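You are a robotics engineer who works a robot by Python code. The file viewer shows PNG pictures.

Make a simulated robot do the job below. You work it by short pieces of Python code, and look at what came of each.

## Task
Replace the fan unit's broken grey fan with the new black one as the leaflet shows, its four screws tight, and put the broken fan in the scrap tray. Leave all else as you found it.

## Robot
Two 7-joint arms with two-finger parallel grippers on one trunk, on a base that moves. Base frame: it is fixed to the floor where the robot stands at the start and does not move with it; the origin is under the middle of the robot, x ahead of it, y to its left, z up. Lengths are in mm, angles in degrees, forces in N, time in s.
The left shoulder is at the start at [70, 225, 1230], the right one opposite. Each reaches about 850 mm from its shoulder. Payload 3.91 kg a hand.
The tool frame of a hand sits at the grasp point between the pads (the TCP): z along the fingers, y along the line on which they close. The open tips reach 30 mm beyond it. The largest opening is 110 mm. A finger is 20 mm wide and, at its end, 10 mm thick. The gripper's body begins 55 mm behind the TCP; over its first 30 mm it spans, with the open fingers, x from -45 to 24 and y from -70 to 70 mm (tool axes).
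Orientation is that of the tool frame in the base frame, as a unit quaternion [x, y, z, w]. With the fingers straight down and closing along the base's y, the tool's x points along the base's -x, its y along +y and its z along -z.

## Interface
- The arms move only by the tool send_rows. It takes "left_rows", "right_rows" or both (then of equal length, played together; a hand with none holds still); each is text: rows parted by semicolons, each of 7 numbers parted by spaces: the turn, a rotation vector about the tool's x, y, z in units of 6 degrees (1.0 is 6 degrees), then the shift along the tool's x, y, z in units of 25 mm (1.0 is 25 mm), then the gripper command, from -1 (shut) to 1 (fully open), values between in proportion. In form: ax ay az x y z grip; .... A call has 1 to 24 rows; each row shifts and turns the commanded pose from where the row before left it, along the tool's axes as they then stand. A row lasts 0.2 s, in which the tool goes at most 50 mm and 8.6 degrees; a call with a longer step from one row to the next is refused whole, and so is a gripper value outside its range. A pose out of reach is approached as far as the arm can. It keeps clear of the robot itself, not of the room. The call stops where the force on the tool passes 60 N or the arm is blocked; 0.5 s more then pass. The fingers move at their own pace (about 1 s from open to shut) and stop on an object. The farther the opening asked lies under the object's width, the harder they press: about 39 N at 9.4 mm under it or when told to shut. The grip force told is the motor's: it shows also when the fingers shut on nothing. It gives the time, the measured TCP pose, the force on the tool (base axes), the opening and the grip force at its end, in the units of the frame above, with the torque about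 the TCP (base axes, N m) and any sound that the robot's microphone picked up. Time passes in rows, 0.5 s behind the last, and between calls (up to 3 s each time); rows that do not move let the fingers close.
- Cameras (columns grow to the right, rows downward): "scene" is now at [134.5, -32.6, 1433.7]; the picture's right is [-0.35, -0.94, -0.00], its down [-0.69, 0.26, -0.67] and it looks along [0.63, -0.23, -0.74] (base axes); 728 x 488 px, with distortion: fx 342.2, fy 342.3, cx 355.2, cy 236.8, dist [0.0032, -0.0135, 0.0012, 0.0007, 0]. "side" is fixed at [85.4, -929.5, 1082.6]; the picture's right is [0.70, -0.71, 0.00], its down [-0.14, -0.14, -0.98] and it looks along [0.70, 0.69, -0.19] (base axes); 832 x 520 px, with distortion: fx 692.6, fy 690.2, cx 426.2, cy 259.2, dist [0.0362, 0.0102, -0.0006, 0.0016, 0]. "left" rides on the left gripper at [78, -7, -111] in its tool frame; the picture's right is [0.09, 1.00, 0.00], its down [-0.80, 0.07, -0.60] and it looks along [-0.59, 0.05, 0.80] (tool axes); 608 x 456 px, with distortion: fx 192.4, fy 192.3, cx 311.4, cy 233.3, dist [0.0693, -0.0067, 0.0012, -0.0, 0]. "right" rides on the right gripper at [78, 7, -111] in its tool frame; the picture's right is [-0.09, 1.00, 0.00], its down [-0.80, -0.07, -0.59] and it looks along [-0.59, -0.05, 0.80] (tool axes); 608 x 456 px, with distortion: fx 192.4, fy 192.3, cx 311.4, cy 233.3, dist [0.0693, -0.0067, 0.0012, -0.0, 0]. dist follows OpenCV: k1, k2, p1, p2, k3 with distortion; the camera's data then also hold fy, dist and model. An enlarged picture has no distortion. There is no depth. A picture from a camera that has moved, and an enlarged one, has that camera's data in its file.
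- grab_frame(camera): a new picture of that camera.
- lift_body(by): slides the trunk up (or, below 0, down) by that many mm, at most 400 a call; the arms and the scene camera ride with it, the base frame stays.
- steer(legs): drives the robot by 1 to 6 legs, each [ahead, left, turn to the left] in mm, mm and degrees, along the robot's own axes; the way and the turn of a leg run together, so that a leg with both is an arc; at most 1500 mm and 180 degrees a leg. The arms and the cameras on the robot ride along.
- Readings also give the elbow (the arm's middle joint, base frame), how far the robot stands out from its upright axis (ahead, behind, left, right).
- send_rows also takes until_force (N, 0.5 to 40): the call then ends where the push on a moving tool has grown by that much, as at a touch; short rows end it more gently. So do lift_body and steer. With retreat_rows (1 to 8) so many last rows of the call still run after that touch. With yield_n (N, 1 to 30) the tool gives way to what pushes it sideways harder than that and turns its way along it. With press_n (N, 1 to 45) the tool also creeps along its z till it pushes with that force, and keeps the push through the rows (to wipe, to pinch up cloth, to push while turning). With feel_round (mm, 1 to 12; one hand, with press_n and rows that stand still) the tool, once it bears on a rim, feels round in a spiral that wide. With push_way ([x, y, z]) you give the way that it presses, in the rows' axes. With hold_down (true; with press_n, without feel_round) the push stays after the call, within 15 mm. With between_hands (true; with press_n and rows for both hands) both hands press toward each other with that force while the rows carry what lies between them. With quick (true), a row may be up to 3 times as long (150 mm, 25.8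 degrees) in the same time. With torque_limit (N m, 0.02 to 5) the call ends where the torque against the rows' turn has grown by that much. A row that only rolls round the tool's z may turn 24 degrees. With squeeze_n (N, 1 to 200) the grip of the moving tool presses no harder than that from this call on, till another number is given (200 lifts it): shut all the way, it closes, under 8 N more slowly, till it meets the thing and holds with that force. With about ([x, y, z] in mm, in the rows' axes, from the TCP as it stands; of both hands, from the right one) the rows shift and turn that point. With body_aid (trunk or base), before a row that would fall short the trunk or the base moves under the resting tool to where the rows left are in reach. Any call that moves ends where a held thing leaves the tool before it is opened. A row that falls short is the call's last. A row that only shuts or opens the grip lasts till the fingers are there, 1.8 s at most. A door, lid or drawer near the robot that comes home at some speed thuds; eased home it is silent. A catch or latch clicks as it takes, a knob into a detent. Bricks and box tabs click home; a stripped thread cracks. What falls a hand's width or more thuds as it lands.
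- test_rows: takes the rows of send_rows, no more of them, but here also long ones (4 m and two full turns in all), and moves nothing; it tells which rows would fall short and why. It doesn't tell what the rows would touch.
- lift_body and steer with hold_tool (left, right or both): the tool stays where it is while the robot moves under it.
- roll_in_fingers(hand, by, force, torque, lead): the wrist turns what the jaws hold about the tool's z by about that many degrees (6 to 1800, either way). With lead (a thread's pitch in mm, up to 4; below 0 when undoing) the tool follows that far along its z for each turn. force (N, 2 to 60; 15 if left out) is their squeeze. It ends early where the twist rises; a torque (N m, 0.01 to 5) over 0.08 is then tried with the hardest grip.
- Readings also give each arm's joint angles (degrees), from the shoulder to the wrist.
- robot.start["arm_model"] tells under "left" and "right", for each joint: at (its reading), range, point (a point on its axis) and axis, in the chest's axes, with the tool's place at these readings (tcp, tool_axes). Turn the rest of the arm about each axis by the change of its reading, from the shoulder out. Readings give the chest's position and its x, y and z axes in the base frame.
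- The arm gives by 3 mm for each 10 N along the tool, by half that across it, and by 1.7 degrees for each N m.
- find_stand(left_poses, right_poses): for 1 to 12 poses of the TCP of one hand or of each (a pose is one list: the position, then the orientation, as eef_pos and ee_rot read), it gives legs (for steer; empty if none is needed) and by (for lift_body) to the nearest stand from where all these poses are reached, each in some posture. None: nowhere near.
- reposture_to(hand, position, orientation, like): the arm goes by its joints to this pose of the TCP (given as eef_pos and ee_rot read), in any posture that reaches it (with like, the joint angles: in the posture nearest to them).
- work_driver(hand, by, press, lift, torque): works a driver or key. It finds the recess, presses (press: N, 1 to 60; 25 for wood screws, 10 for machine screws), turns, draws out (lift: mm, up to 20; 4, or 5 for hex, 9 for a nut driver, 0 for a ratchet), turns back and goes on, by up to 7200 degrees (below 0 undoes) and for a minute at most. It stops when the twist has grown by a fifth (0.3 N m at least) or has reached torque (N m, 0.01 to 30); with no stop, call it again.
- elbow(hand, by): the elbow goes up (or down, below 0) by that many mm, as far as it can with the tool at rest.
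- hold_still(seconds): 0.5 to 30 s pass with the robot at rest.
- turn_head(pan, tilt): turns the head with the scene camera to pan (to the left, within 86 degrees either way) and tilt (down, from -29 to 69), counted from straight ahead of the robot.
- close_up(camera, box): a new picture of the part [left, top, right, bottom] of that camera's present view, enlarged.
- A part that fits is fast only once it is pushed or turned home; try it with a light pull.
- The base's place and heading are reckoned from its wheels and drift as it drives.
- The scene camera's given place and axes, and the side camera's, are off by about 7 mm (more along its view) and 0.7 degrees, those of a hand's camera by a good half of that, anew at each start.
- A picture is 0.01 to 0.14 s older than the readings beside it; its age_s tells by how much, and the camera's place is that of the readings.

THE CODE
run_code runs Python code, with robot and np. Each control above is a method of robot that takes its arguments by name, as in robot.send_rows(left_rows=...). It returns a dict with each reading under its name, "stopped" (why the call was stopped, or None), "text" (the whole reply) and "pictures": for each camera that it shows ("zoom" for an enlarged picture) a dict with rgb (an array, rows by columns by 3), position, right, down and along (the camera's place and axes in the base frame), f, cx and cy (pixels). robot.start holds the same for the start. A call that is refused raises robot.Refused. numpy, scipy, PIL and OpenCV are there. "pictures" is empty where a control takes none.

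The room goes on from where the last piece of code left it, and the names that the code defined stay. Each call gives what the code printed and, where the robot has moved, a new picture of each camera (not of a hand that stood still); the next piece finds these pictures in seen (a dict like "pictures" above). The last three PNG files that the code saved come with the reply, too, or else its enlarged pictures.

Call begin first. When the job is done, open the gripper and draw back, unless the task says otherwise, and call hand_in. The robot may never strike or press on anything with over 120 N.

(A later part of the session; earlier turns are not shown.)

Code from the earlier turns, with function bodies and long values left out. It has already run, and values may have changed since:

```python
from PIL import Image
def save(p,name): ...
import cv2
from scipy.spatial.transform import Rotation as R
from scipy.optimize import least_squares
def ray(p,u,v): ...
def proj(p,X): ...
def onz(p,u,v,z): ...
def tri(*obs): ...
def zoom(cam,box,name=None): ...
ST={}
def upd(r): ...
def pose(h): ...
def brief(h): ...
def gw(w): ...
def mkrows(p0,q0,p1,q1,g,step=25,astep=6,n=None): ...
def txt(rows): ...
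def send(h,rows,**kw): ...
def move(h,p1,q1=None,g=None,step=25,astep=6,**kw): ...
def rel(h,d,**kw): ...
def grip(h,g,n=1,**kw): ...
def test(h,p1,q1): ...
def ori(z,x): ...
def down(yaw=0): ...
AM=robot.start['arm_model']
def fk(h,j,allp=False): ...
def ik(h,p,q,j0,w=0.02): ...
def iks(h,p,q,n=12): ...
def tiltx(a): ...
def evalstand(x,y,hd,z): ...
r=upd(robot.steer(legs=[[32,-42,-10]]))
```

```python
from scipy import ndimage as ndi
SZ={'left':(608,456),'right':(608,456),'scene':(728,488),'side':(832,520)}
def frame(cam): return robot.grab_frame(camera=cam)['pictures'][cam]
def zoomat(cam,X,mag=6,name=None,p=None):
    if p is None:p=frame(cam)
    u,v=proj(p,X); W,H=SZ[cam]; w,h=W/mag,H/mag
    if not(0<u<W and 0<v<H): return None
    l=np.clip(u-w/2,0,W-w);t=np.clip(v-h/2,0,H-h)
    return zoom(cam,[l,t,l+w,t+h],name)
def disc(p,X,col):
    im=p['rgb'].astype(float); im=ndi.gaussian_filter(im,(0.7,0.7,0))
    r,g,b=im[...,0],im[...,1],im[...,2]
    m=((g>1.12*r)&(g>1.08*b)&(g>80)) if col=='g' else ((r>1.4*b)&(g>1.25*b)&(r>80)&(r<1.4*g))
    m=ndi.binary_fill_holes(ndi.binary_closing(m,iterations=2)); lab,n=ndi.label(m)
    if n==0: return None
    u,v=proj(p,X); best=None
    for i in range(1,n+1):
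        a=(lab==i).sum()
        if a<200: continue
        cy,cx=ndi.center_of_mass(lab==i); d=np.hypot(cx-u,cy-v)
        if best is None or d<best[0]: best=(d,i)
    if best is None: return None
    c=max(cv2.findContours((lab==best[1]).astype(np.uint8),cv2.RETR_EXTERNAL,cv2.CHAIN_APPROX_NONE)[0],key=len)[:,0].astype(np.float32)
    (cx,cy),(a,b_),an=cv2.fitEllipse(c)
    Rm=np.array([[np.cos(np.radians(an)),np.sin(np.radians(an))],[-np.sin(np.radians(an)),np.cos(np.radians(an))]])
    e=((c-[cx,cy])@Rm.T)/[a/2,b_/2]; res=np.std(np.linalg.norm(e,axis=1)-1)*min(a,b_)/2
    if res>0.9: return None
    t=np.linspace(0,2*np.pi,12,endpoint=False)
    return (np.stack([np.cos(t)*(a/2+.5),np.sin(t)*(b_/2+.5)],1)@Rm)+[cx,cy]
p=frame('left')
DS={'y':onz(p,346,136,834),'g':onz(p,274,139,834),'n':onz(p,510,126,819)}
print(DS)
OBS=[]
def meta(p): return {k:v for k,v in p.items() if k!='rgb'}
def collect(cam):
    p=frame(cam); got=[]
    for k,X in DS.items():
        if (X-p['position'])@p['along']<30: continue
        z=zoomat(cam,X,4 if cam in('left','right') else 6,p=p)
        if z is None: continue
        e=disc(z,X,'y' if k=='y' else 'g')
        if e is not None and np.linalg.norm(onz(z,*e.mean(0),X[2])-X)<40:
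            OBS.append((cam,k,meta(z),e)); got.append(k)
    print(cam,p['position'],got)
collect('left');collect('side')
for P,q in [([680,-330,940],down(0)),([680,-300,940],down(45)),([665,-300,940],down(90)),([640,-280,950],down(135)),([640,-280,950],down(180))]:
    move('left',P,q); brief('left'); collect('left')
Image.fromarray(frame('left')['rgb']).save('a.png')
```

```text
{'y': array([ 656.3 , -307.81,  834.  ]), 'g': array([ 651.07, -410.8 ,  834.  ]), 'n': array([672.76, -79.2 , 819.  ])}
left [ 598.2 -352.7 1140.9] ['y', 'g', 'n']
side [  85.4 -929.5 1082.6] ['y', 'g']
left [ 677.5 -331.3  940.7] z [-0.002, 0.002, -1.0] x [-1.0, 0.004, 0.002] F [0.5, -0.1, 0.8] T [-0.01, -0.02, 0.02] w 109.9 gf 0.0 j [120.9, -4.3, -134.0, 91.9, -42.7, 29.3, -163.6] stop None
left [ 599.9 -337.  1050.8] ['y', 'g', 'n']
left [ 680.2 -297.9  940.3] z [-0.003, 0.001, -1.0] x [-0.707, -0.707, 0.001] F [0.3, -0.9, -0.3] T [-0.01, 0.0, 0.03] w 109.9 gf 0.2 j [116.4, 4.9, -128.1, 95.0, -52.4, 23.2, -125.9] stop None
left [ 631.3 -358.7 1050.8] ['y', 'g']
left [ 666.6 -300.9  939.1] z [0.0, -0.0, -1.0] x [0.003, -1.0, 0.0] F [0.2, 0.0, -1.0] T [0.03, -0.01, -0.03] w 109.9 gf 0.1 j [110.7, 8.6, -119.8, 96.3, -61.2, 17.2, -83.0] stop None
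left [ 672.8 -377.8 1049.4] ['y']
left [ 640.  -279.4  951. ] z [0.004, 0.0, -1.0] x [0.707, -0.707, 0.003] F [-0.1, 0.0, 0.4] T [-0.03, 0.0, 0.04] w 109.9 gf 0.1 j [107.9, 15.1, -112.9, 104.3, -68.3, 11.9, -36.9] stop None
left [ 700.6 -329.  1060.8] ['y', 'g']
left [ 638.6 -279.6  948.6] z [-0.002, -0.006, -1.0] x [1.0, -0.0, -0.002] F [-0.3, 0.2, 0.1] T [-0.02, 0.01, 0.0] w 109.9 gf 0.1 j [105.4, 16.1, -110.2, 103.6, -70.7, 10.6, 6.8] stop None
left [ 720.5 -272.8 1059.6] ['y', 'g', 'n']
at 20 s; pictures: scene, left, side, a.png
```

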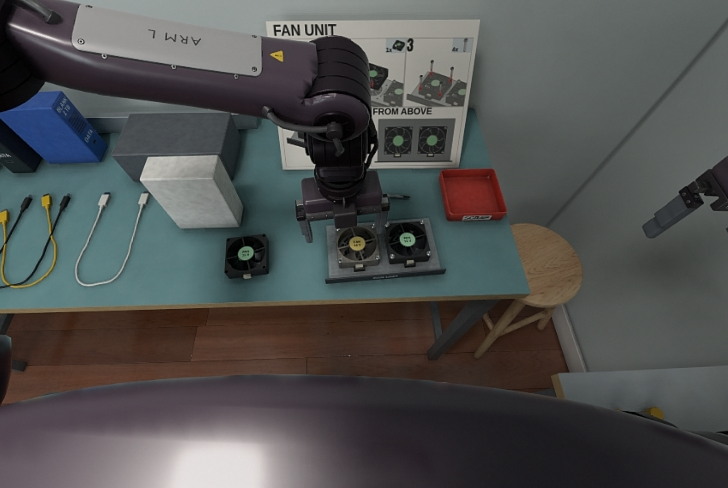

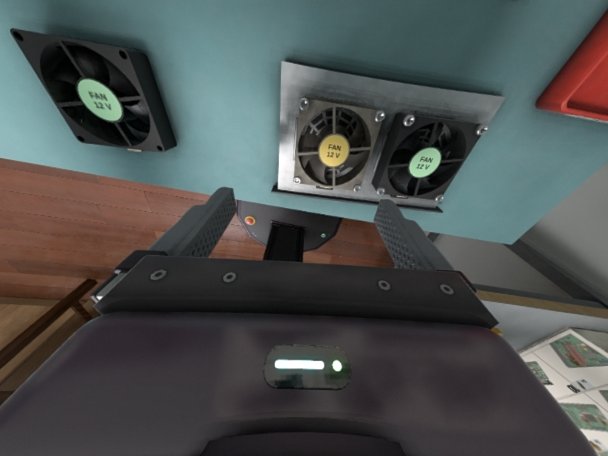

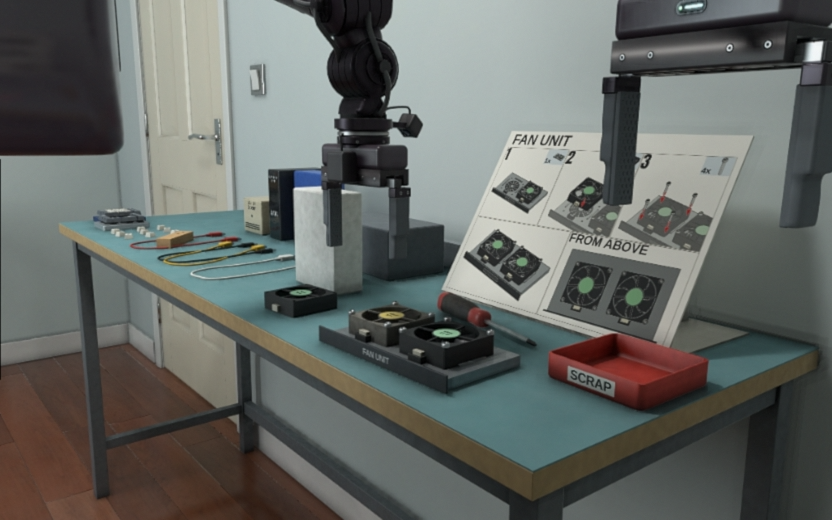

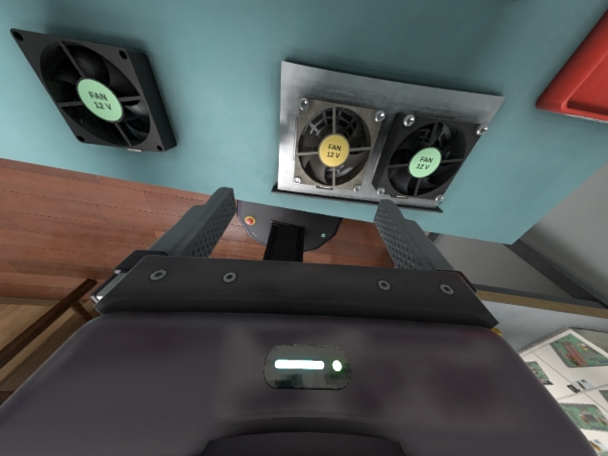

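```python
def rot(ax,a): return R.from_euler(ax,a,degrees=True)
for P,q in [([635,-300,900],down(180)),([650,-300,930],down(235)),([660,-300,930],rot('x',-25)*down(270)),([660,-290,910],rot('x',-40)*down(225)),([650,-290,920],tiltx(30)*down(180)),([640,-200,930],tiltx(20)*down(140)),([640,-110,910],down(180))]:
    move('left',P,q); brief('left'); collect('left')
move('left',[560,-20,1050],down(170)); brief('left')
collect('scene')
iks('right',[620,-480,1020],down(150))
test('right',[620,-480,1020],down(150))
```

```text
left [ 636.2 -301.3  901.2] z [-0.004, 0.004, -1.0] x [1.0, -0.002, -0.004] F [1.3, 0.1, -0.4] T [-0.03, 0.02, 0.0] w 109.9 gf 0.1 j [99.7, 10.0, -114.0, 97.3, -66.9, 6.6, 6.6] stop None
left [ 717.7 -293.8 1010.8] ['y', 'g']
left [ 649.7 -299.4  928.7] z [0.002, 0.001, -1.0] x [0.57, 0.822, 0.002] F [-0.5, -0.2, 0.6] T [-0.03, -0.02, -0.03] w 109.9 gf 0.1 j [102.1, 11.6, -110.9, 97.1, -70.3, 9.1, 60.4] stop None
left [ 690.  -231.9 1040.8] ['y', 'g']
left [ 659.7 -300.3  932.4] z [0.004, -0.423, -0.906] x [0.007, 0.906, -0.423] F [-0.4, 0.5, 0.0] T [-0.02, -0.01, 0.01] w 109.9 gf 0.0 j [92.8, 34.4, -103.5, 108.9, -52.9, 0.6, 83.6] stop None
left [ 654.5 -180.5  998.4] ['y', 'g']
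left [ 660.7 -288.9  909. ] z [-0.001, -0.646, -0.763] x [0.709, 0.537, -0.457] F [0.2, -0.4, -0.3] T [0.03, -0.01, 0.01] w 109.9 gf 0.0 j [89.3, 44.9, -111.6, 112.0, -30.7, 2.4, 28.4] stop None
left [ 712.2 -171.5  954.7] ['y', 'g']
left [ 649.7 -292.2  919.7] z [0.5, 0.003, -0.866] x [0.866, 0.003, 0.5] F [0.2, 0.0, 0.7] T [-0.03, 0.0, 0.02] w 109.9 gf 0.1 j [108.8, 2.4, -119.6, 112.3, -70.8, -19.6, 29.0] stop None
left [ 662.3 -284.5 1054.5] ['y', 'n']
left [ 641.5 -200.   931.5] z [0.337, -0.002, -0.941] x [0.718, -0.646, 0.259] F [0.3, -0.3, -0.5] T [0.02, -0.01, 0.0] w 109.9 gf 0.1 j [117.6, 20.5, -128.1, 125.3, -59.5, -12.5, -21.4] stop None
left [ 664.9 -243.5 1058.3] ['y']
left [ 638.7 -108.6  911.5] z [-0.0, 0.004, -1.0] x [1.0, 0.006, 0.0] F [0.3, -0.1, -0.3] T [0.02, 0.03, -0.03] w 109.9 gf 0.1 j [109.5, 45.2, -124.9, 120.4, -65.5, 1.6, -8.1] stop None
left [ 718.8 -101.2 1021.8] ['y', 'n']
left [ 562.4  -20.1 1048. ] z [-0.005, -0.006, -1.0] x [0.984, -0.177, -0.003] F [-0.2, -0.5, -0.1] T [-0.06, 0.0, -0.03] w 109.9 gf 0.1 j [152.0, 70.6, -134.6, 144.2, -84.6, 22.8, -23.0] stop None
scene [ 341.4 -245.3 1417.7] ['y', 'g', 'n']
  right [-47. 144.  46. 115. -62.  24.   2.] elbow [ 410. -653. 1393.] margin 3.0
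  right [ 127.   40. -125.  114.  -69.   21.   -1.] elbow [ 414. -668. 1367.] margin 15.0
every row is in reach
at 37 s; pictures: scene, left, side, 091_zoom.png, 092_zoom.png, 093_zoom.png
```

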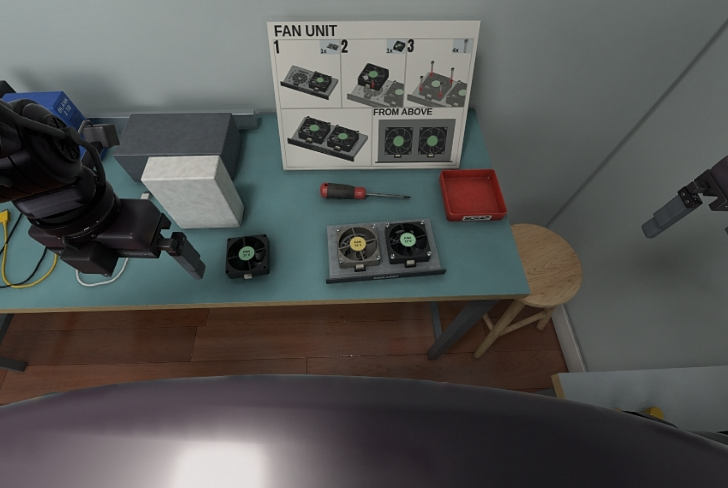

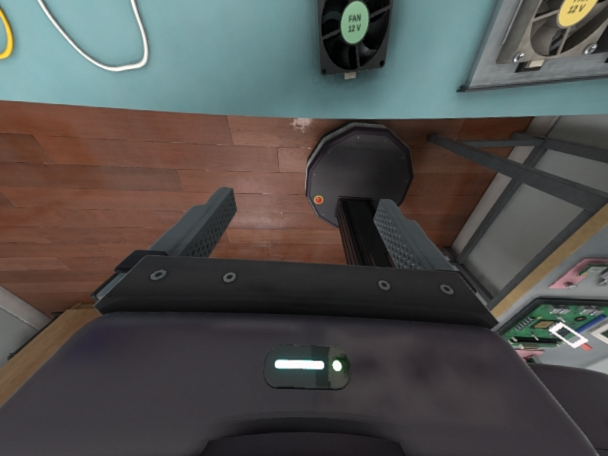

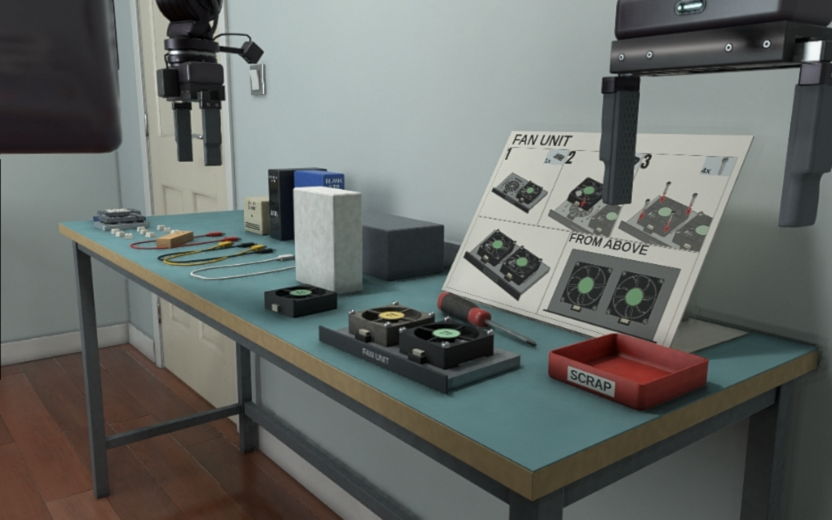

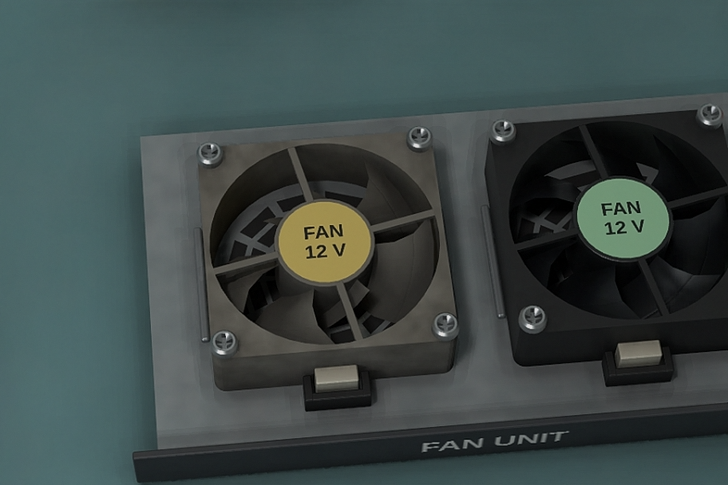

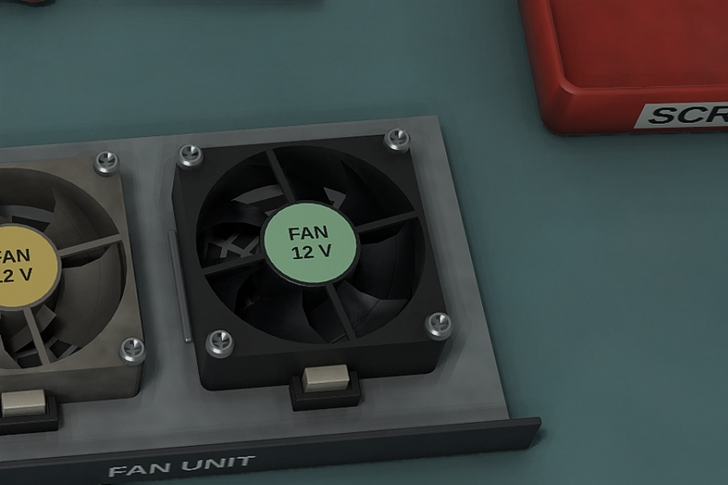

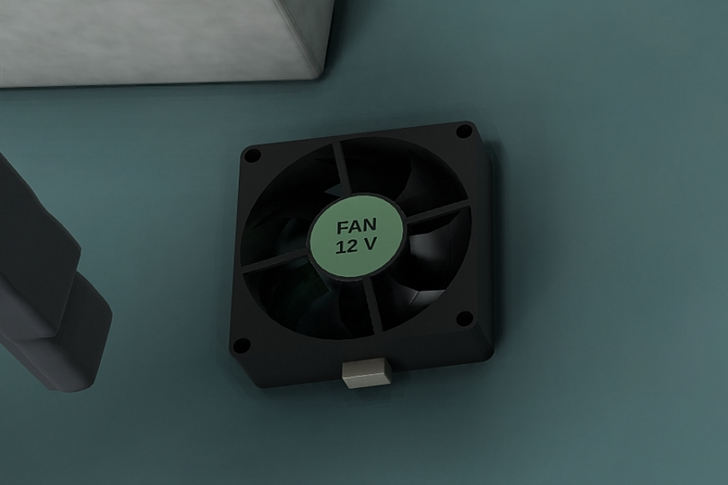

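```python
r=upd(robot.reposture_to(hand='right',position=[620,-520,1050],orientation=down(90).as_quat().tolist(),like=[127,40,-125,114,-69,21,50]))
brief('right')
for P,q in [([665,-400,940],down(90)),([680,-340,940],down(45)),([680,-310,930],down(5)),([665,-330,920],rot('x',30)*down(90)),([650,-360,940],down(140)),([635,-320,900],down(180)),([640,-230,960],down(180)),([650,-330,930],down(235)),([650,-340,920],tiltx(30)*down(180)),([660,-400,930],rot('x',35)*down(135))]:
    move('right',P,q); brief('right'); collect('right')
move('right',[620,-520,1050],down(150))
CAL={c:np.zeros(6) for c in SZ}
def cor(p,cam,c=None):
    c=CAL[cam] if c is None else c
    A=np.stack([p['right'],p['down'],p['along']],1); A=R.from_matrix(A).as_matrix()
    B=A@R.from_rotvec(np.radians(c[3:])).as_matrix()
    q=dict(p); q['position']=p['position']+A@c[:3]; q['right'],q['down'],q['along']=B.T
    return q
def solve():
    ks=list(DS); cams=['left','right']
    def f(x,verbose=False):
        res=[]
        for cam,k,m,e in OBS:
            if cam not in cams: continue
            c=x[6*cams.index(cam):][:6]; p=cor(m,cam,c); X=x[12+3*ks.index(k):][:3]; rad=x[21]
            d=np.outer((e[:,0]-p['cx'])/p['f'],p['right'])+np.outer((e[:,1]-p['cy'])/p['f'],p['down'])+p['along']
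            Q=p['position']+d*((X[2]-p['position'][2])/d[:,2])[:,None]
            rr=np.linalg.norm(Q[:,:2]-X[:2],axis=1)-rad
            if verbose: print(cam,k,p['position'],(Q.mean(0)-X)[:2],round(rr.mean(),2))
            res+=list(rr/0.3/2)
        res+=list(x[:12]/np.array([3,3,3,.4,.4,.4]*2))
        return np.array(res)
    s=least_squares(f,np.r_[np.zeros(12),np.concatenate([DS[k] for k in ks]),15.],loss='soft_l1')
    f(s.x,True); return s.x
x=solve(); print(x[:6],x[6:12],x[12:21].reshape(3,3),x[21])
```

```text
right [ 619.6 -519.5 1050.4] z [0.003, 0.003, -1.0] x [-0.003, -1.0, -0.003] F [0.6, 0.5, 0.6] T [0.01, -0.01, -0.01] w 110.0 gf 0.1 j [128.1, 46.6, -121.5, 112.8, -77.9, 22.1, 51.5] stop None
right [ 664.6 -399.   937.9] z [-0.004, -0.001, -1.0] x [-0.003, -1.0, 0.001] F [0.5, 0.5, -0.7] T [0.03, 0.01, 0.02] w 110.0 gf 0.1 j [109.7, 23.2, -120.5, 100.9, -64.7, 13.5, 65.9] stop None
right [ 658.3 -477.5 1051. ] ['y', 'g']
right [ 680.5 -341.   942. ] z [-0.006, -0.002, -1.0] x [-0.704, -0.711, 0.006] F [0.4, 0.1, -0.4] T [0.0, -0.02, -0.02] w 110.0 gf 0.1 j [103.3, 15.1, -111.4, 92.5, -71.7, 12.1, 111.7] stop None
right [ 620.1 -392.  1055. ] ['y', 'g']
right [ 679.7 -311.   930.1] z [0.004, 0.004, -1.0] x [-0.996, -0.088, -0.004] F [-0.5, -0.6, -0.6] T [-0.06, 0.02, 0.03] w 110.0 gf 0.0 j [99.4, 11.2, -108.3, 89.6, -73.1, 9.0, 153.3] stop None
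right [ 601.2 -312.  1040. ] ['y', 'g', 'n']
right [ 663.7 -330.   920. ] z [0.002, 0.5, -0.866] x [0.003, -0.866, -0.5] F [-0.2, -0.2, 1.7] T [-0.03, 0.0, -0.02] w 110.0 gf 0.1 j [102.1, 33.2, -120.6, 102.6, -37.9, 19.5, 63.2] stop None
right [ 657.2 -452.8  976.1] ['y', 'n']
right [ 651.3 -358.9  939.5] z [-0.0, -0.006, -1.0] x [0.766, -0.643, 0.004] F [-0.4, 0.4, 0.0] T [-0.01, -0.03, -0.01] w 110.0 gf 0.1 j [117.6, 13.8, -128.2, 104.1, -54.2, 18.6, 27.1] stop None
right [ 706.  -414.3 1051.3] ['y', 'g']
right [ 632.6 -320.3  899. ] z [0.002, 0.006, -1.0] x [1.0, -0.0, 0.002] F [0.5, -0.5, -0.1] T [-0.01, -0.03, 0.0] w 110.0 gf 0.1 j [113.6, 6.8, -129.9, 103.6, -49.0, 14.6, -6.2] stop None
right [ 710.7 -327.5 1011.6] ['y', 'g', 'n']
right [ 644.8 -229.8  961.6] z [0.0, -0.002, -1.0] x [1.0, 0.0, 0.0] F [0.0, -0.4, -0.1] T [-0.02, -0.01, 0.02] w 110.0 gf 0.0 j [117.6, -5.0, -120.3, 94.4, -55.5, 24.8, -0.5] stop None
right [ 721.6 -234.7 1072.2] ['y', 'g', 'n']
right [ 648.3 -331.2  928.4] z [-0.005, 0.002, -1.0] x [0.573, 0.819, -0.002] F [-0.5, -0.4, -0.6] T [-0.01, -0.01, -0.03] w 110.0 gf 0.1 j [117.9, 7.8, -130.0, 102.8, -49.6, 19.7, -62.8] stop None
right [ 699.5 -270.2 1040.2] ['y', 'g']
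right [ 647.9 -339.   921.4] z [0.502, -0.003, -0.865] x [0.865, -0.003, 0.502] F [0.6, 0.5, 0.5] T [0.01, -0.01, -0.01] w 110.0 gf 0.0 j [111.6, 15.1, -126.0, 120.2, -54.1, -26.3, -0.1] stop None
right [ 659.4 -344.9 1056.7] ['y', 'n']
right [ 662.8 -398.9  930.4] z [-0.001, 0.571, -0.821] x [0.705, -0.582, -0.405] F [0.0, 0.7, 0.0] T [0.02, 0.04, 0.01] w 110.0 gf 0.2 j [100.9, 46.2, -118.8, 102.6, -41.2, 26.2, 7.1] stop None
right [ 713.  -512.3  986.7] ['y', 'g']
left y [ 604.38 -350.56 1136.15] [-0.14  0.11] 0.13
left g [ 604.38 -350.56 1136.15] [-0.17  0.27] 0.05
left n [ 604.38 -350.56 1136.15] [-0.24  0.4 ] 0.16
left y [ 605.61 -333.83 1046.04] [-0.39 -0.17] -0.0
left g [ 605.61 -333.83 1046.04] [-0.51  0.28] -0.12
left n [ 605.61 -333.83 1046.04] [-0.44 -0.75] -0.01
left y [ 633.07 -352.4  1046.05] [-0.32 -0.33] 0.05
left g [ 633.07 -352.4  1046.05] [-0.3  -0.51] -0.03
left y [ 669.6  -372.11 1044.63] [-0.76  0.13] 0.01
left y [ 694.33 -327.2  1056.02] [0.77 0.78] -0.06
left g [ 694.33 -327.2  1056.02] [0.55 0.96] -0.11
left y [ 714.77 -276.   1054.88] [0.97 0.19] 0.01
left g [ 714.77 -276.   1054.88] [0.59 0.2 ] -0.08
left n [ 714.77 -276.   1054.88] [1.29 0.27] -0.09
left y [ 711.96 -296.95 1006.05] [0.68 1.07] -0.01
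left g [ 711.96 -296.95 1006.05] [0.22 0.9 ] -0.11
left y [ 689.38 -238.4  1036.03] [ 0.53 -0.2 ] 0.0
left g [ 689.38 -238.4  1036.03] [ 0.29 -0.17] 0.14
left y [ 657.68 -187.69  996.53] [0.06 1.07] -0.1
left g [ 657.68 -187.69  996.53] [0.12 1.44] 0.02
left y [ 710.4  -179.37  955.14] [0.45 0.05] -0.0
left g [ 710.4  -179.37  955.14] [ 0.59 -0.26] 0.13
left y [ 659.73 -287.68 1047.53] [-0.55  0.88] -0.11
left n [ 659.73 -287.68 1047.53] [-0.78  0.6 ] -0.06
left y [ 660.45 -242.26 1051.66] [-0.09  0.93] -0.01
left y [ 713.09 -104.4  1017.05] [ 0.45 -1.16] 0.1
left n [ 713.09 -104.4  1017.05] [ 0.51 -0.29] -0.1
right y [ 661.38 -482.19 1054.65] [0.44 0.24] 0.34
right g [ 661.38 -482.19 1054.65] [ 0.14 -0.46] 0.19
right y [ 619.   -397.5  1058.66] [-0.8  -0.92] 0.2
right g [ 619.   -397.5  1058.66] [-1.05 -1.53] 0.09
right y [ 596.77 -315.51 1043.6 ] [-0.18 -1.37] 0.05
right g [ 596.77 -315.51 1043.6 ] [-0.35 -1.14] -0.11
right n [ 596.77 -315.51 1043.6 ] [ 0.3  -0.45] -0.12
right y [ 660.3  -458.68  976.93] [-0.67 -0.58] 0.06
right n [ 660.3  -458.68  976.93] [-0.66 -0.06] -0.03
right y [ 711.58 -414.93 1054.95] [-0.26 -1.04] 0.11
right g [ 711.58 -414.93 1054.95] [-0.7  -0.94] -0.1
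right y [ 715.38 -324.42 1015.27] [-0.33 -0.09] -0.08
right g [ 715.38 -324.42 1015.27] [-0.75 -0.55] -0.09
right n [ 715.38 -324.42 1015.27] [-0.02 -0.21] -0.23
right y [ 726.29 -231.6  1075.84] [0.42 0.32] -0.01
right g [ 726.29 -231.6  1075.84] [0.18 0.13] -0.09
right n [ 726.29 -231.6  1075.84] [0.53 0.47] -0.18
right y [ 699.66 -264.59 1043.85] [0.9  0.34] 0.05
right g [ 699.66 -264.59 1043.85] [0.66 0.14] -0.08
right y [ 661.64 -341.81 1062.2 ] [-0.19 -0.38] 0.06
right n [ 661.64 -341.81 1062.2 ] [ 0.22 -0.12] -0.16
right y [ 718.5  -515.31  989.05] [ 0.81 -0.67] 0.2
right g [ 718.5  -515.31  989.05] [ 0.74 -0.09] -0.01
[ 2.67  1.98  7.37 -0.19 -0.04  0.41] [-3.49 -1.37 -5.55 -0.21  0.18 -0.15] [[ 662.49 -306.19  837.95]
 [ 656.9  -406.47  837.66]
 [ 680.9   -84.51  823.85]] 15.509473107426146
at 69 s; pictures: scene, right, side, 142_zoom.png, 143_zoom.png, 144_zoom.png
```

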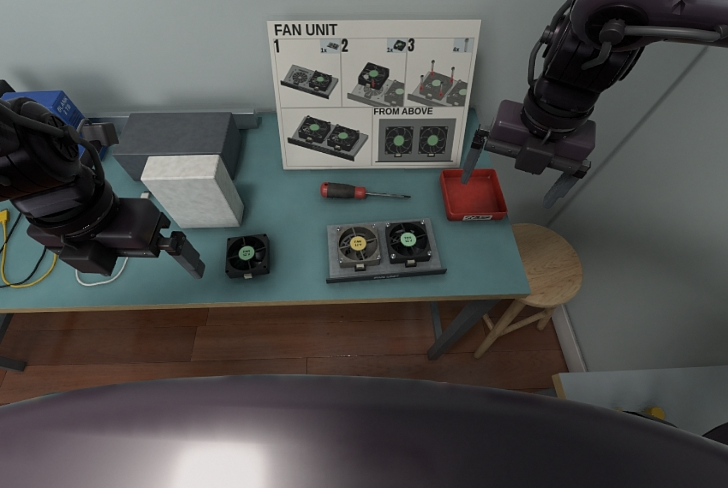

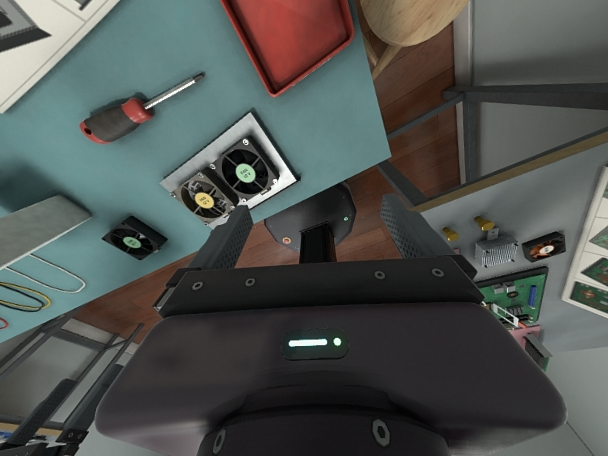

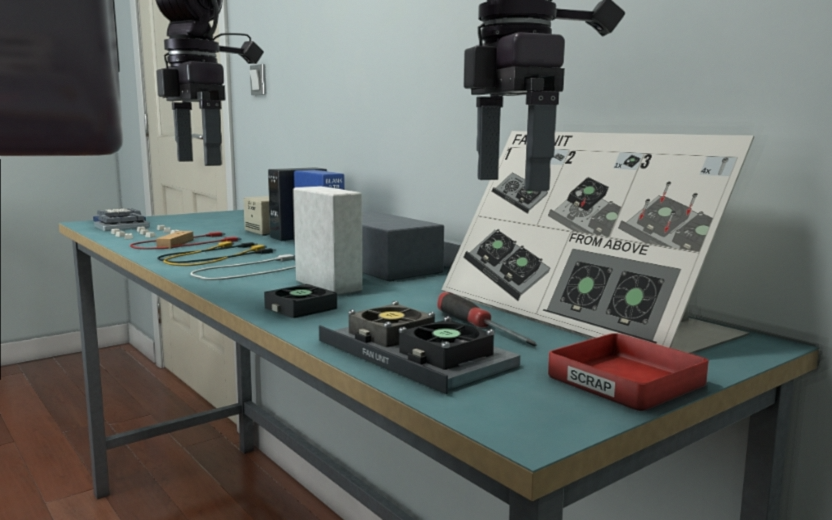

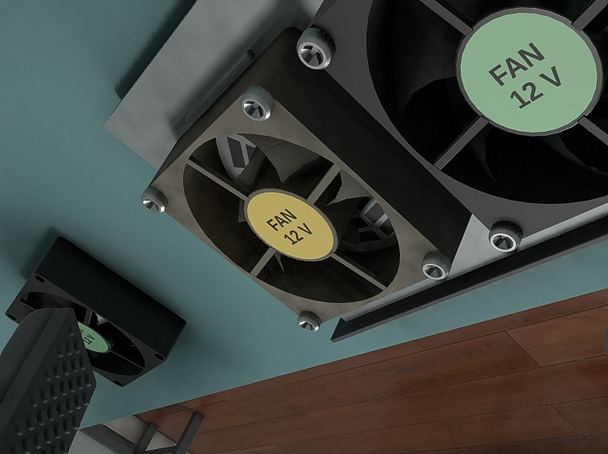

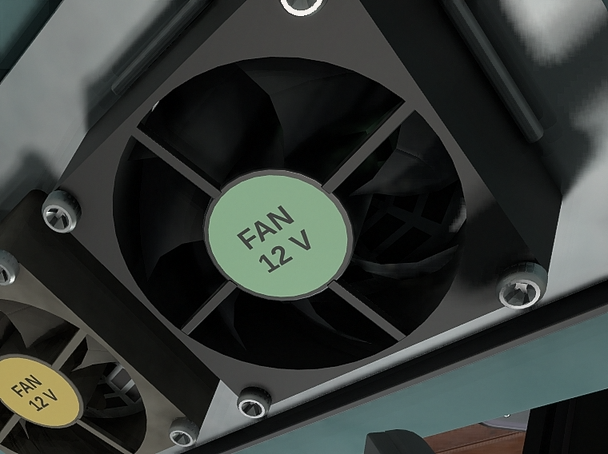

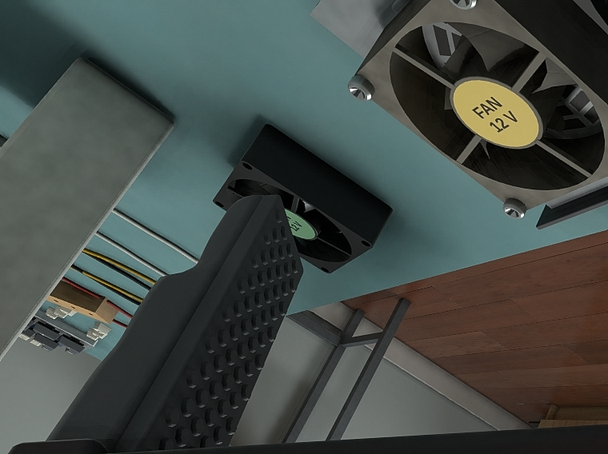

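```python
CAL['left']=x[:6].copy();CAL['right']=x[6:12].copy()
for i,k in enumerate(DS): DS[k]=x[12+3*i:][:3].copy()
def Z(cam,X,mag=6,name=None):
    p=cor(frame(cam),cam); z=zoomat(cam,np.array(X,float),mag,name,p)
    return None if z is None else cor(z,cam)
move('right',[700,-480,1000],down(130))
move('left',[700,-290,980],down(170))
brief('left');brief('right')
A=Z('left',[800,-330,815],2.2,'a.png')
B=Z('right',[800,-330,815],2.5,'b.png')
C=Z('side',[800,-330,815],5,'c.png')
```

```text
left [ 696.5 -290.2  979. ] z [0.002, 0.004, -1.0] x [0.985, -0.171, 0.002] F [0.2, 0.6, -0.2] T [0.01, 0.0, -0.01] w 109.9 gf 0.1 j [117.3, 8.6, -122.5, 93.5, -60.7, 24.9, -6.1] stop None
right [ 701.5 -482.8  998.7] z [-0.002, 0.005, -1.0] x [0.644, -0.765, -0.005] F [0.8, 0.1, 0.6] T [0.0, -0.02, -0.01] w 110.0 gf 0.1 j [118.1, 29.8, -124.1, 94.2, -68.8, 22.7, 11.3] stop None
at 74 s; pictures: scene, right, left, side, a.png, b.png, c.png
```

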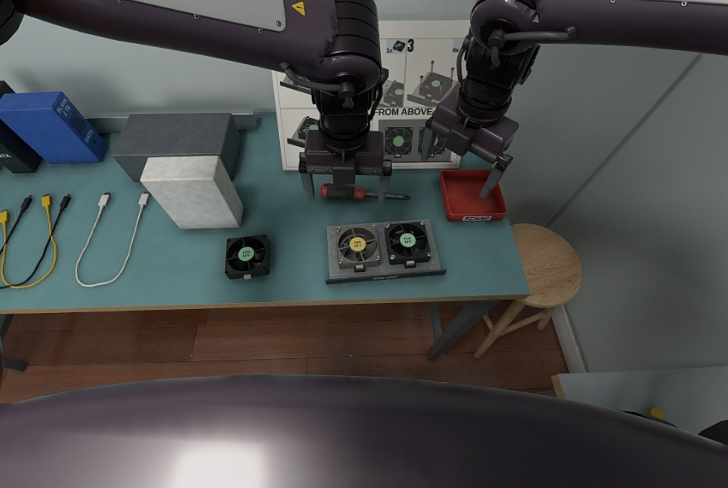

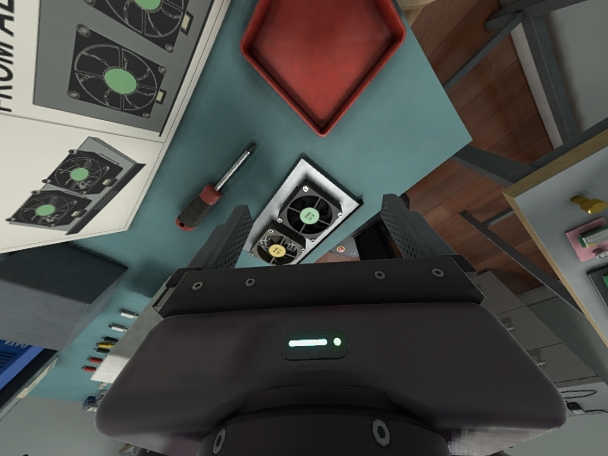

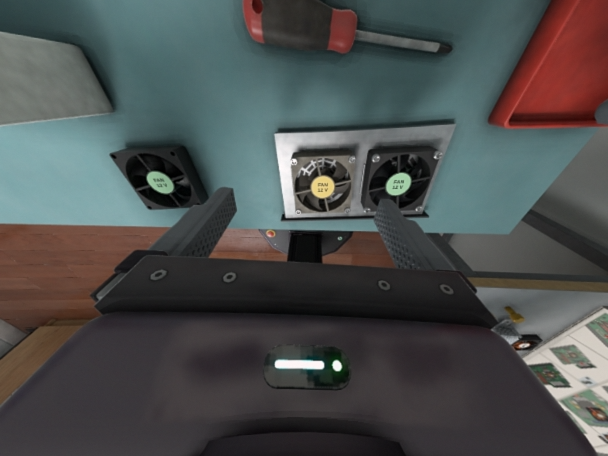

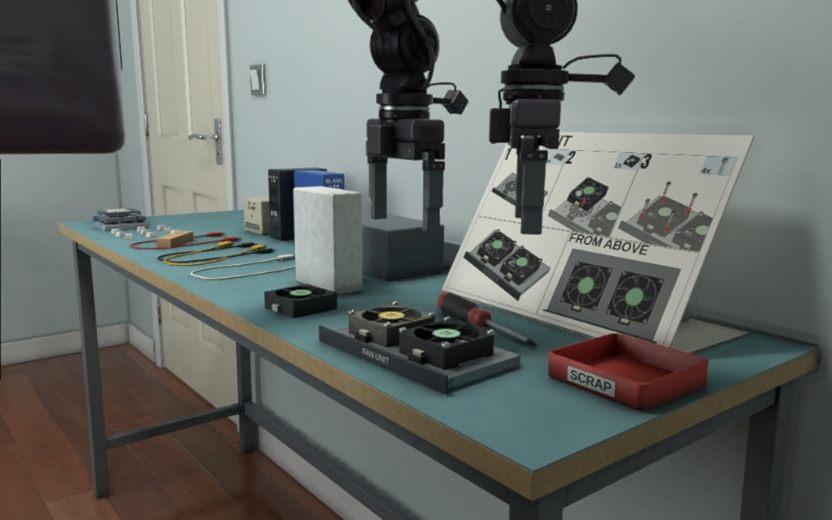

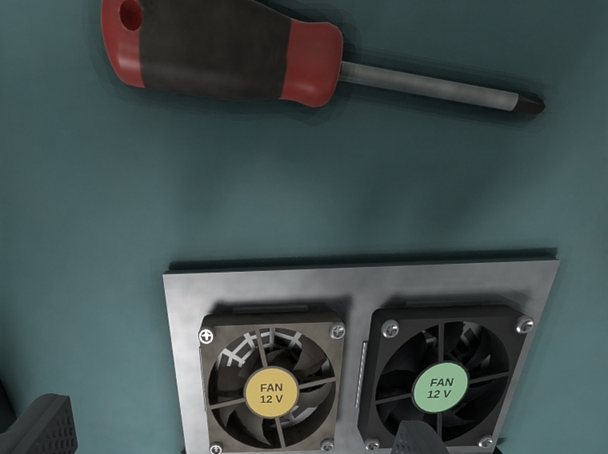

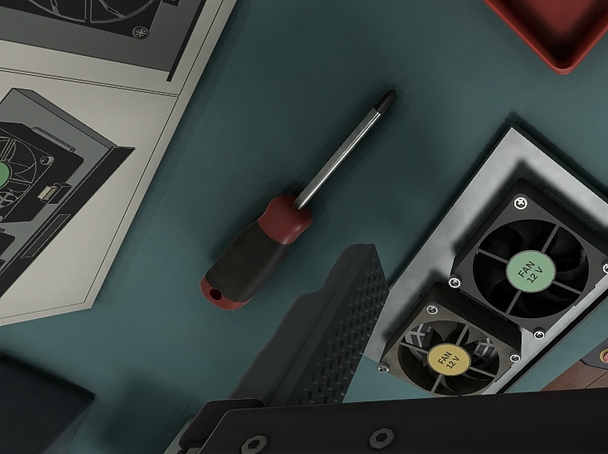

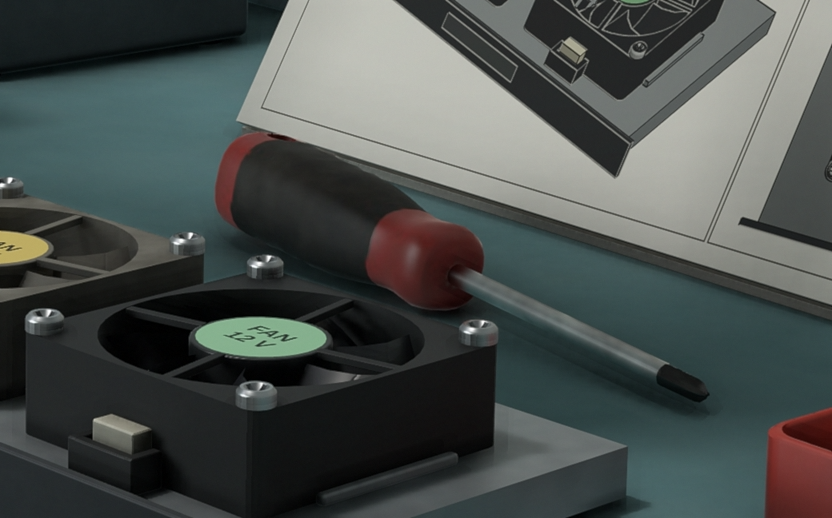

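```python
print('tip',tri((A,545,106),(B,394,90)))
print('tipblack',tri((A,516,102),(B,379,111)))
print('neck',tri((A,341,71),(B,298,206)))
print('hole',tri((A,131,14),(B,215,294)))
print('plate br',tri((A,559,260),(B,513,126)))
for nm,a,b in [('gbl',(206,335),(382,369)),('gbr',(338,330),(432,310)),('bbl',(391,328),(454,283)),('bbr',(526,325),(520,203))]: print(nm,tri((A,*a),(B,*b)))
print('leaf BL',onz(B,92,307,800),onz(B,226,0,800))
A2=Z('left',[660,-356,840],4,'a.png')
B2=Z('right',[660,-356,840],5,'b.png')
C2=Z('side',[660,-356,840],4.5,'c.png')
```

```text
tip (array([ 781.59, -444.78,  805.68]), array([0.99, 0.99]))
tipblack (array([ 783.91, -429.6 ,  807.71]), array([1.27, 1.27]))
neck (array([ 801.51, -345.77,  813.71]), array([1.06, 1.06]))
hole (array([ 823.42, -259.17,  831.79]), array([0.94, 0.94]))
plate br (array([ 714.26, -469.79,  811.61]), array([1.23, 1.23]))
gbl (array([ 700.09, -272.01,  842.43]), array([1.33, 1.33]))
gbr (array([ 695.9 , -343.32,  842.4 ]), array([1.73, 1.73]))
bbl (array([ 694.54, -371.62,  842.67]), array([1.66, 1.66]))
bbr (array([ 690.17, -443.42,  842.65]), array([1.15, 1.15]))
leaf BL [ 906.89 -157.44  800.  ] [ 875.12 -431.7   800.  ]
at 74 s; pictures: a.png, b.png, c.png
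```

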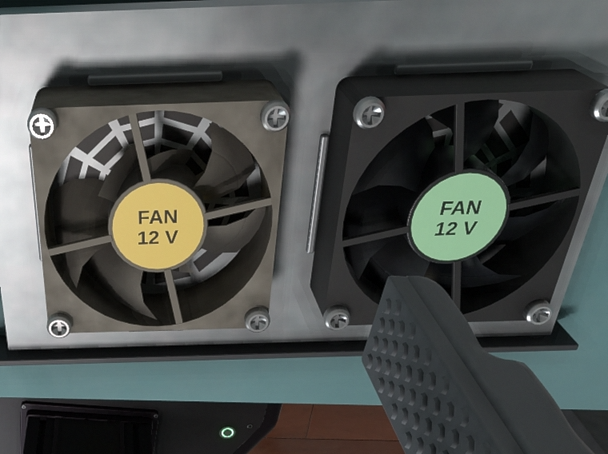

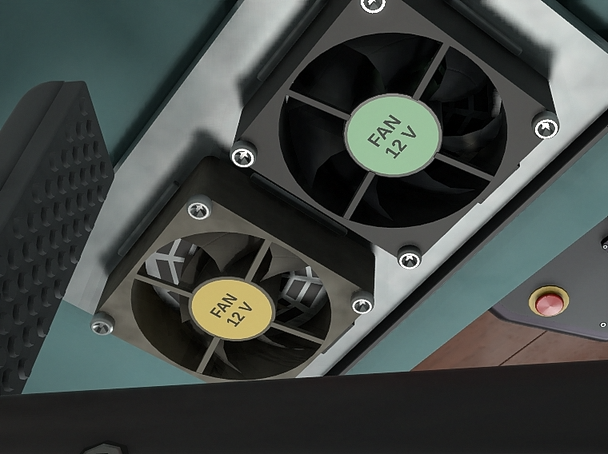

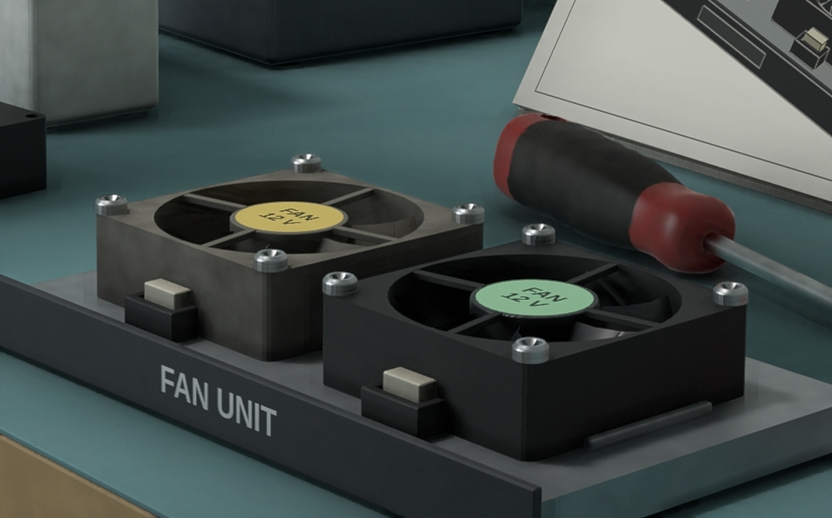

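```python
UY=np.degrees(np.arctan2(-(DS['y'][0]-DS['g'][0]),DS['y'][1]-DS['g'][1])); print(UY)
def screws(c,yaw,z):
    return {k:np.r_[(np.array([c[0],c[1],0])+rot('z',yaw).apply([a*35.75,b*35.75,0]))[:2],z] for k,(a,b) in {'fl':(-1,1),'fr':(-1,-1),'bl':(1,1),'br':(1,-1)}.items()}
G=screws(DS['y'],UY,841.8); K=screws(DS['g'],UY,841.8); print(G,K)
sp=[(C2,G['fl'],(111,198.5)),(C2,G['fr'],(270.5,253.5)),(C2,G['bl'],(306.5,157.5)),(C2,G['br'],(467.5,207.5)),(C2,K['fl'],(340,277)),(C2,K['fr'],(530.5,343)),(C2,K['bl'],(538.5,228.5)),(C2,K['br'],(729.5,287.5)),(C2,DS['y'],(289,216.5)),(C2,DS['g'],(535,296.5)),(C,[781.6,-444.8,805.7],(709,396)),(C,[801.5,-345.8,813.7],(455,275)),(C,[714.3,-469.8,812.3],(627,446))]
Cn=Z('side',DS['n'],6,'a.png')
e=disc(Cn,DS['n'],'g'); print(e if e is None else e.mean(0))
def fitcam(cam,sp,sig=(10,1)):
    def f(c): return np.r_[np.concatenate([proj(cor(p,cam,c),X)-np.array(uv) for p,X,uv in sp])/1.5,c[:3]/sig[0],c[3:]/sig[1]]
    s=least_squares(f,np.zeros(6)); print(s.x,s.fun[:-6].reshape(-1,2)*1.5); return s.x
if e is not None: sp.append((Cn,DS['n'],e.mean(0)))
cs=fitcam('side',sp)
```

```text
-3.191768579256368
{'fl': array([ 628.79, -268.51,  841.8 ]), 'fr': array([ 624.81, -339.9 ,  841.8 ]), 'bl': array([ 700.18, -272.49,  841.8 ]), 'br': array([ 696.2 , -343.88,  841.8 ])} {'fl': array([ 623.2 , -368.78,  841.8 ]), 'fr': array([ 619.21, -440.17,  841.8 ]), 'bl': array([ 694.58, -372.76,  841.8 ]), 'br': array([ 690.6 , -444.15,  841.8 ])}
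[403.66 237.53]
[ 2.28 11.58  4.97  0.53 -0.07 -0.96] [[-0.46 -1.  ]
 [-0.55 -1.5 ]
 [-0.98  1.07]
 [ 0.39  0.28]
 [ 0.3  -0.95]
 [ 0.59 -1.73]
 [ 0.73  0.91]
 [ 2.14  0.23]
 [-0.35 -0.67]
 [ 0.06  0.8 ]
 [-2.03 -1.38]
 [ 1.3  -4.76]
 [-1.44  5.74]
 [ 0.41  2.25]]
at 74 s; pictures: a.png
```

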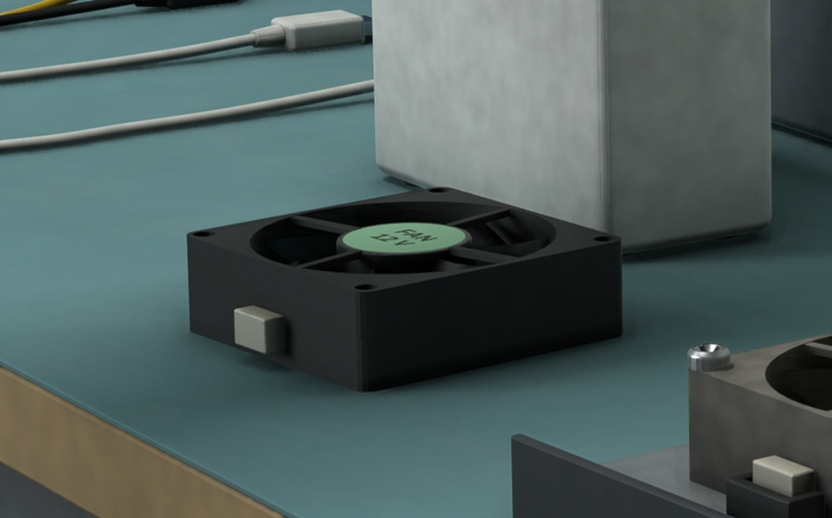

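```python
CAL['side']=cs
C=cor(C,'side')
tip=tri((A,545,106),(B,394,90),(C,709,396))[0]; neck=tri((A,341,71),(B,298,206),(C,455,275))[0]
ax=(neck-tip)/np.linalg.norm(neck-tip); print(tip,neck,ax,np.linalg.norm(neck-tip))
def reldist(p,u,v,o,a):
    c,d=ray(p,u,v); n=np.cross(d,a); n/=np.linalg.norm(n)
    s=np.linalg.lstsq(np.stack([a,-d],1),c-o,rcond=None)[0][0]
    return round(s,1),round((c-o)@n,1)
print('A',[reldist(A,*q,neck,ax) for q in [(330,23),(318,107),(291,19),(281,99),(250,0),(220,99),(142,87),(125,84),(101,30)]])
print('B',[reldist(B,*q,neck,ax) for q in [(277,197),(311,222),(258,221),(291,246),(228,247),(268,281),(205,277),(247,302),(205,298),(228,310)]])
print('C',[reldist(C,*q,neck,ax) for q in [(460,224),(430,309),(410,209),(378,286),(350,165),(300,262),(270,134),(236,227),(216,190)]])
move('right',[560,-600,1060],down(150))
gp=neck+ax*13
qL=ori([0,0,-1],-ax*[1,1,0])
iks('left',gp+[0,0,17],qL)
move('left',gp+[0,0,110],qL,g=gw(64)); brief('left')
A=Z('left',gp,2,'a.png')
```

```text
[ 781.69 -444.96  805.43] [ 801.56 -345.54  812.62] [0.2  0.98 0.07] 101.643150218713
A [(np.float64(8.6), np.float64(14.9)), (np.float64(7.4), np.float64(-11.8)), (np.float64(25.3), np.float64(14.1)), (np.float64(25.2), np.float64(-11.1)), (np.float64(43.2), np.float64(17.3)), (np.float64(53.2), np.float64(-14.3)), (np.float64(88.3), np.float64(-14.3)), (np.float64(95.7), np.float64(-14.1)), (np.float64(104.5), np.float64(1.5))]
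B [(np.float64(3.9), np.float64(11.7)), (np.float64(4.0), np.float64(-13.1)), (np.float64(27.6), np.float64(11.6)), (np.float64(29.0), np.float64(-13.4)), (np.float64(58.8), np.float64(16.0)), (np.float64(64.9), np.float64(-16.8)), (np.float64(91.9), np.float64(15.7)), (np.float64(91.7), np.float64(-15.3)), (np.float64(109.3), np.float64(7.5)), (np.float64(108.0), np.float64(-9.1))]
C [(np.float64(6.7), np.float64(13.0)), (np.float64(2.9), np.float64(-11.8)), (np.float64(27.9), np.float64(10.9)), (np.float64(26.0), np.float64(-12.6)), (np.float64(58.9), np.float64(15.0)), (np.float64(60.2), np.float64(-16.5)), (np.float64(97.5), np.float64(13.4)), (np.float64(92.9), np.float64(-15.9)), (np.float64(109.2), np.float64(-8.7))]
  left [  86.  -14. -132.   34.  -61.   30. -124.] elbow [ 594. -151. 1196.] margin 9.0
  left [ 39. -16. -19.  52.   8. -94. 106.] elbow [ 503. -136. 1018.] margin 7.0
  left [ 76. -23. 103.   5.  75.  17.  13.] elbow [ 580. -162. 1157.] margin 0.0
left [ 804.  -334.3  923.6] z [-0.003, 0.003, -1.0] x [-0.194, -0.981, -0.003] F [-0.1, 0.1, -0.9] T [0.0, -0.01, 0.01] w 64.7 gf 0.2 j [100.4, -8.2, -128.2, 49.8, -64.2, 32.8, -118.9] stop None
at 81 s; pictures: scene, right, left, side, a.png
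```

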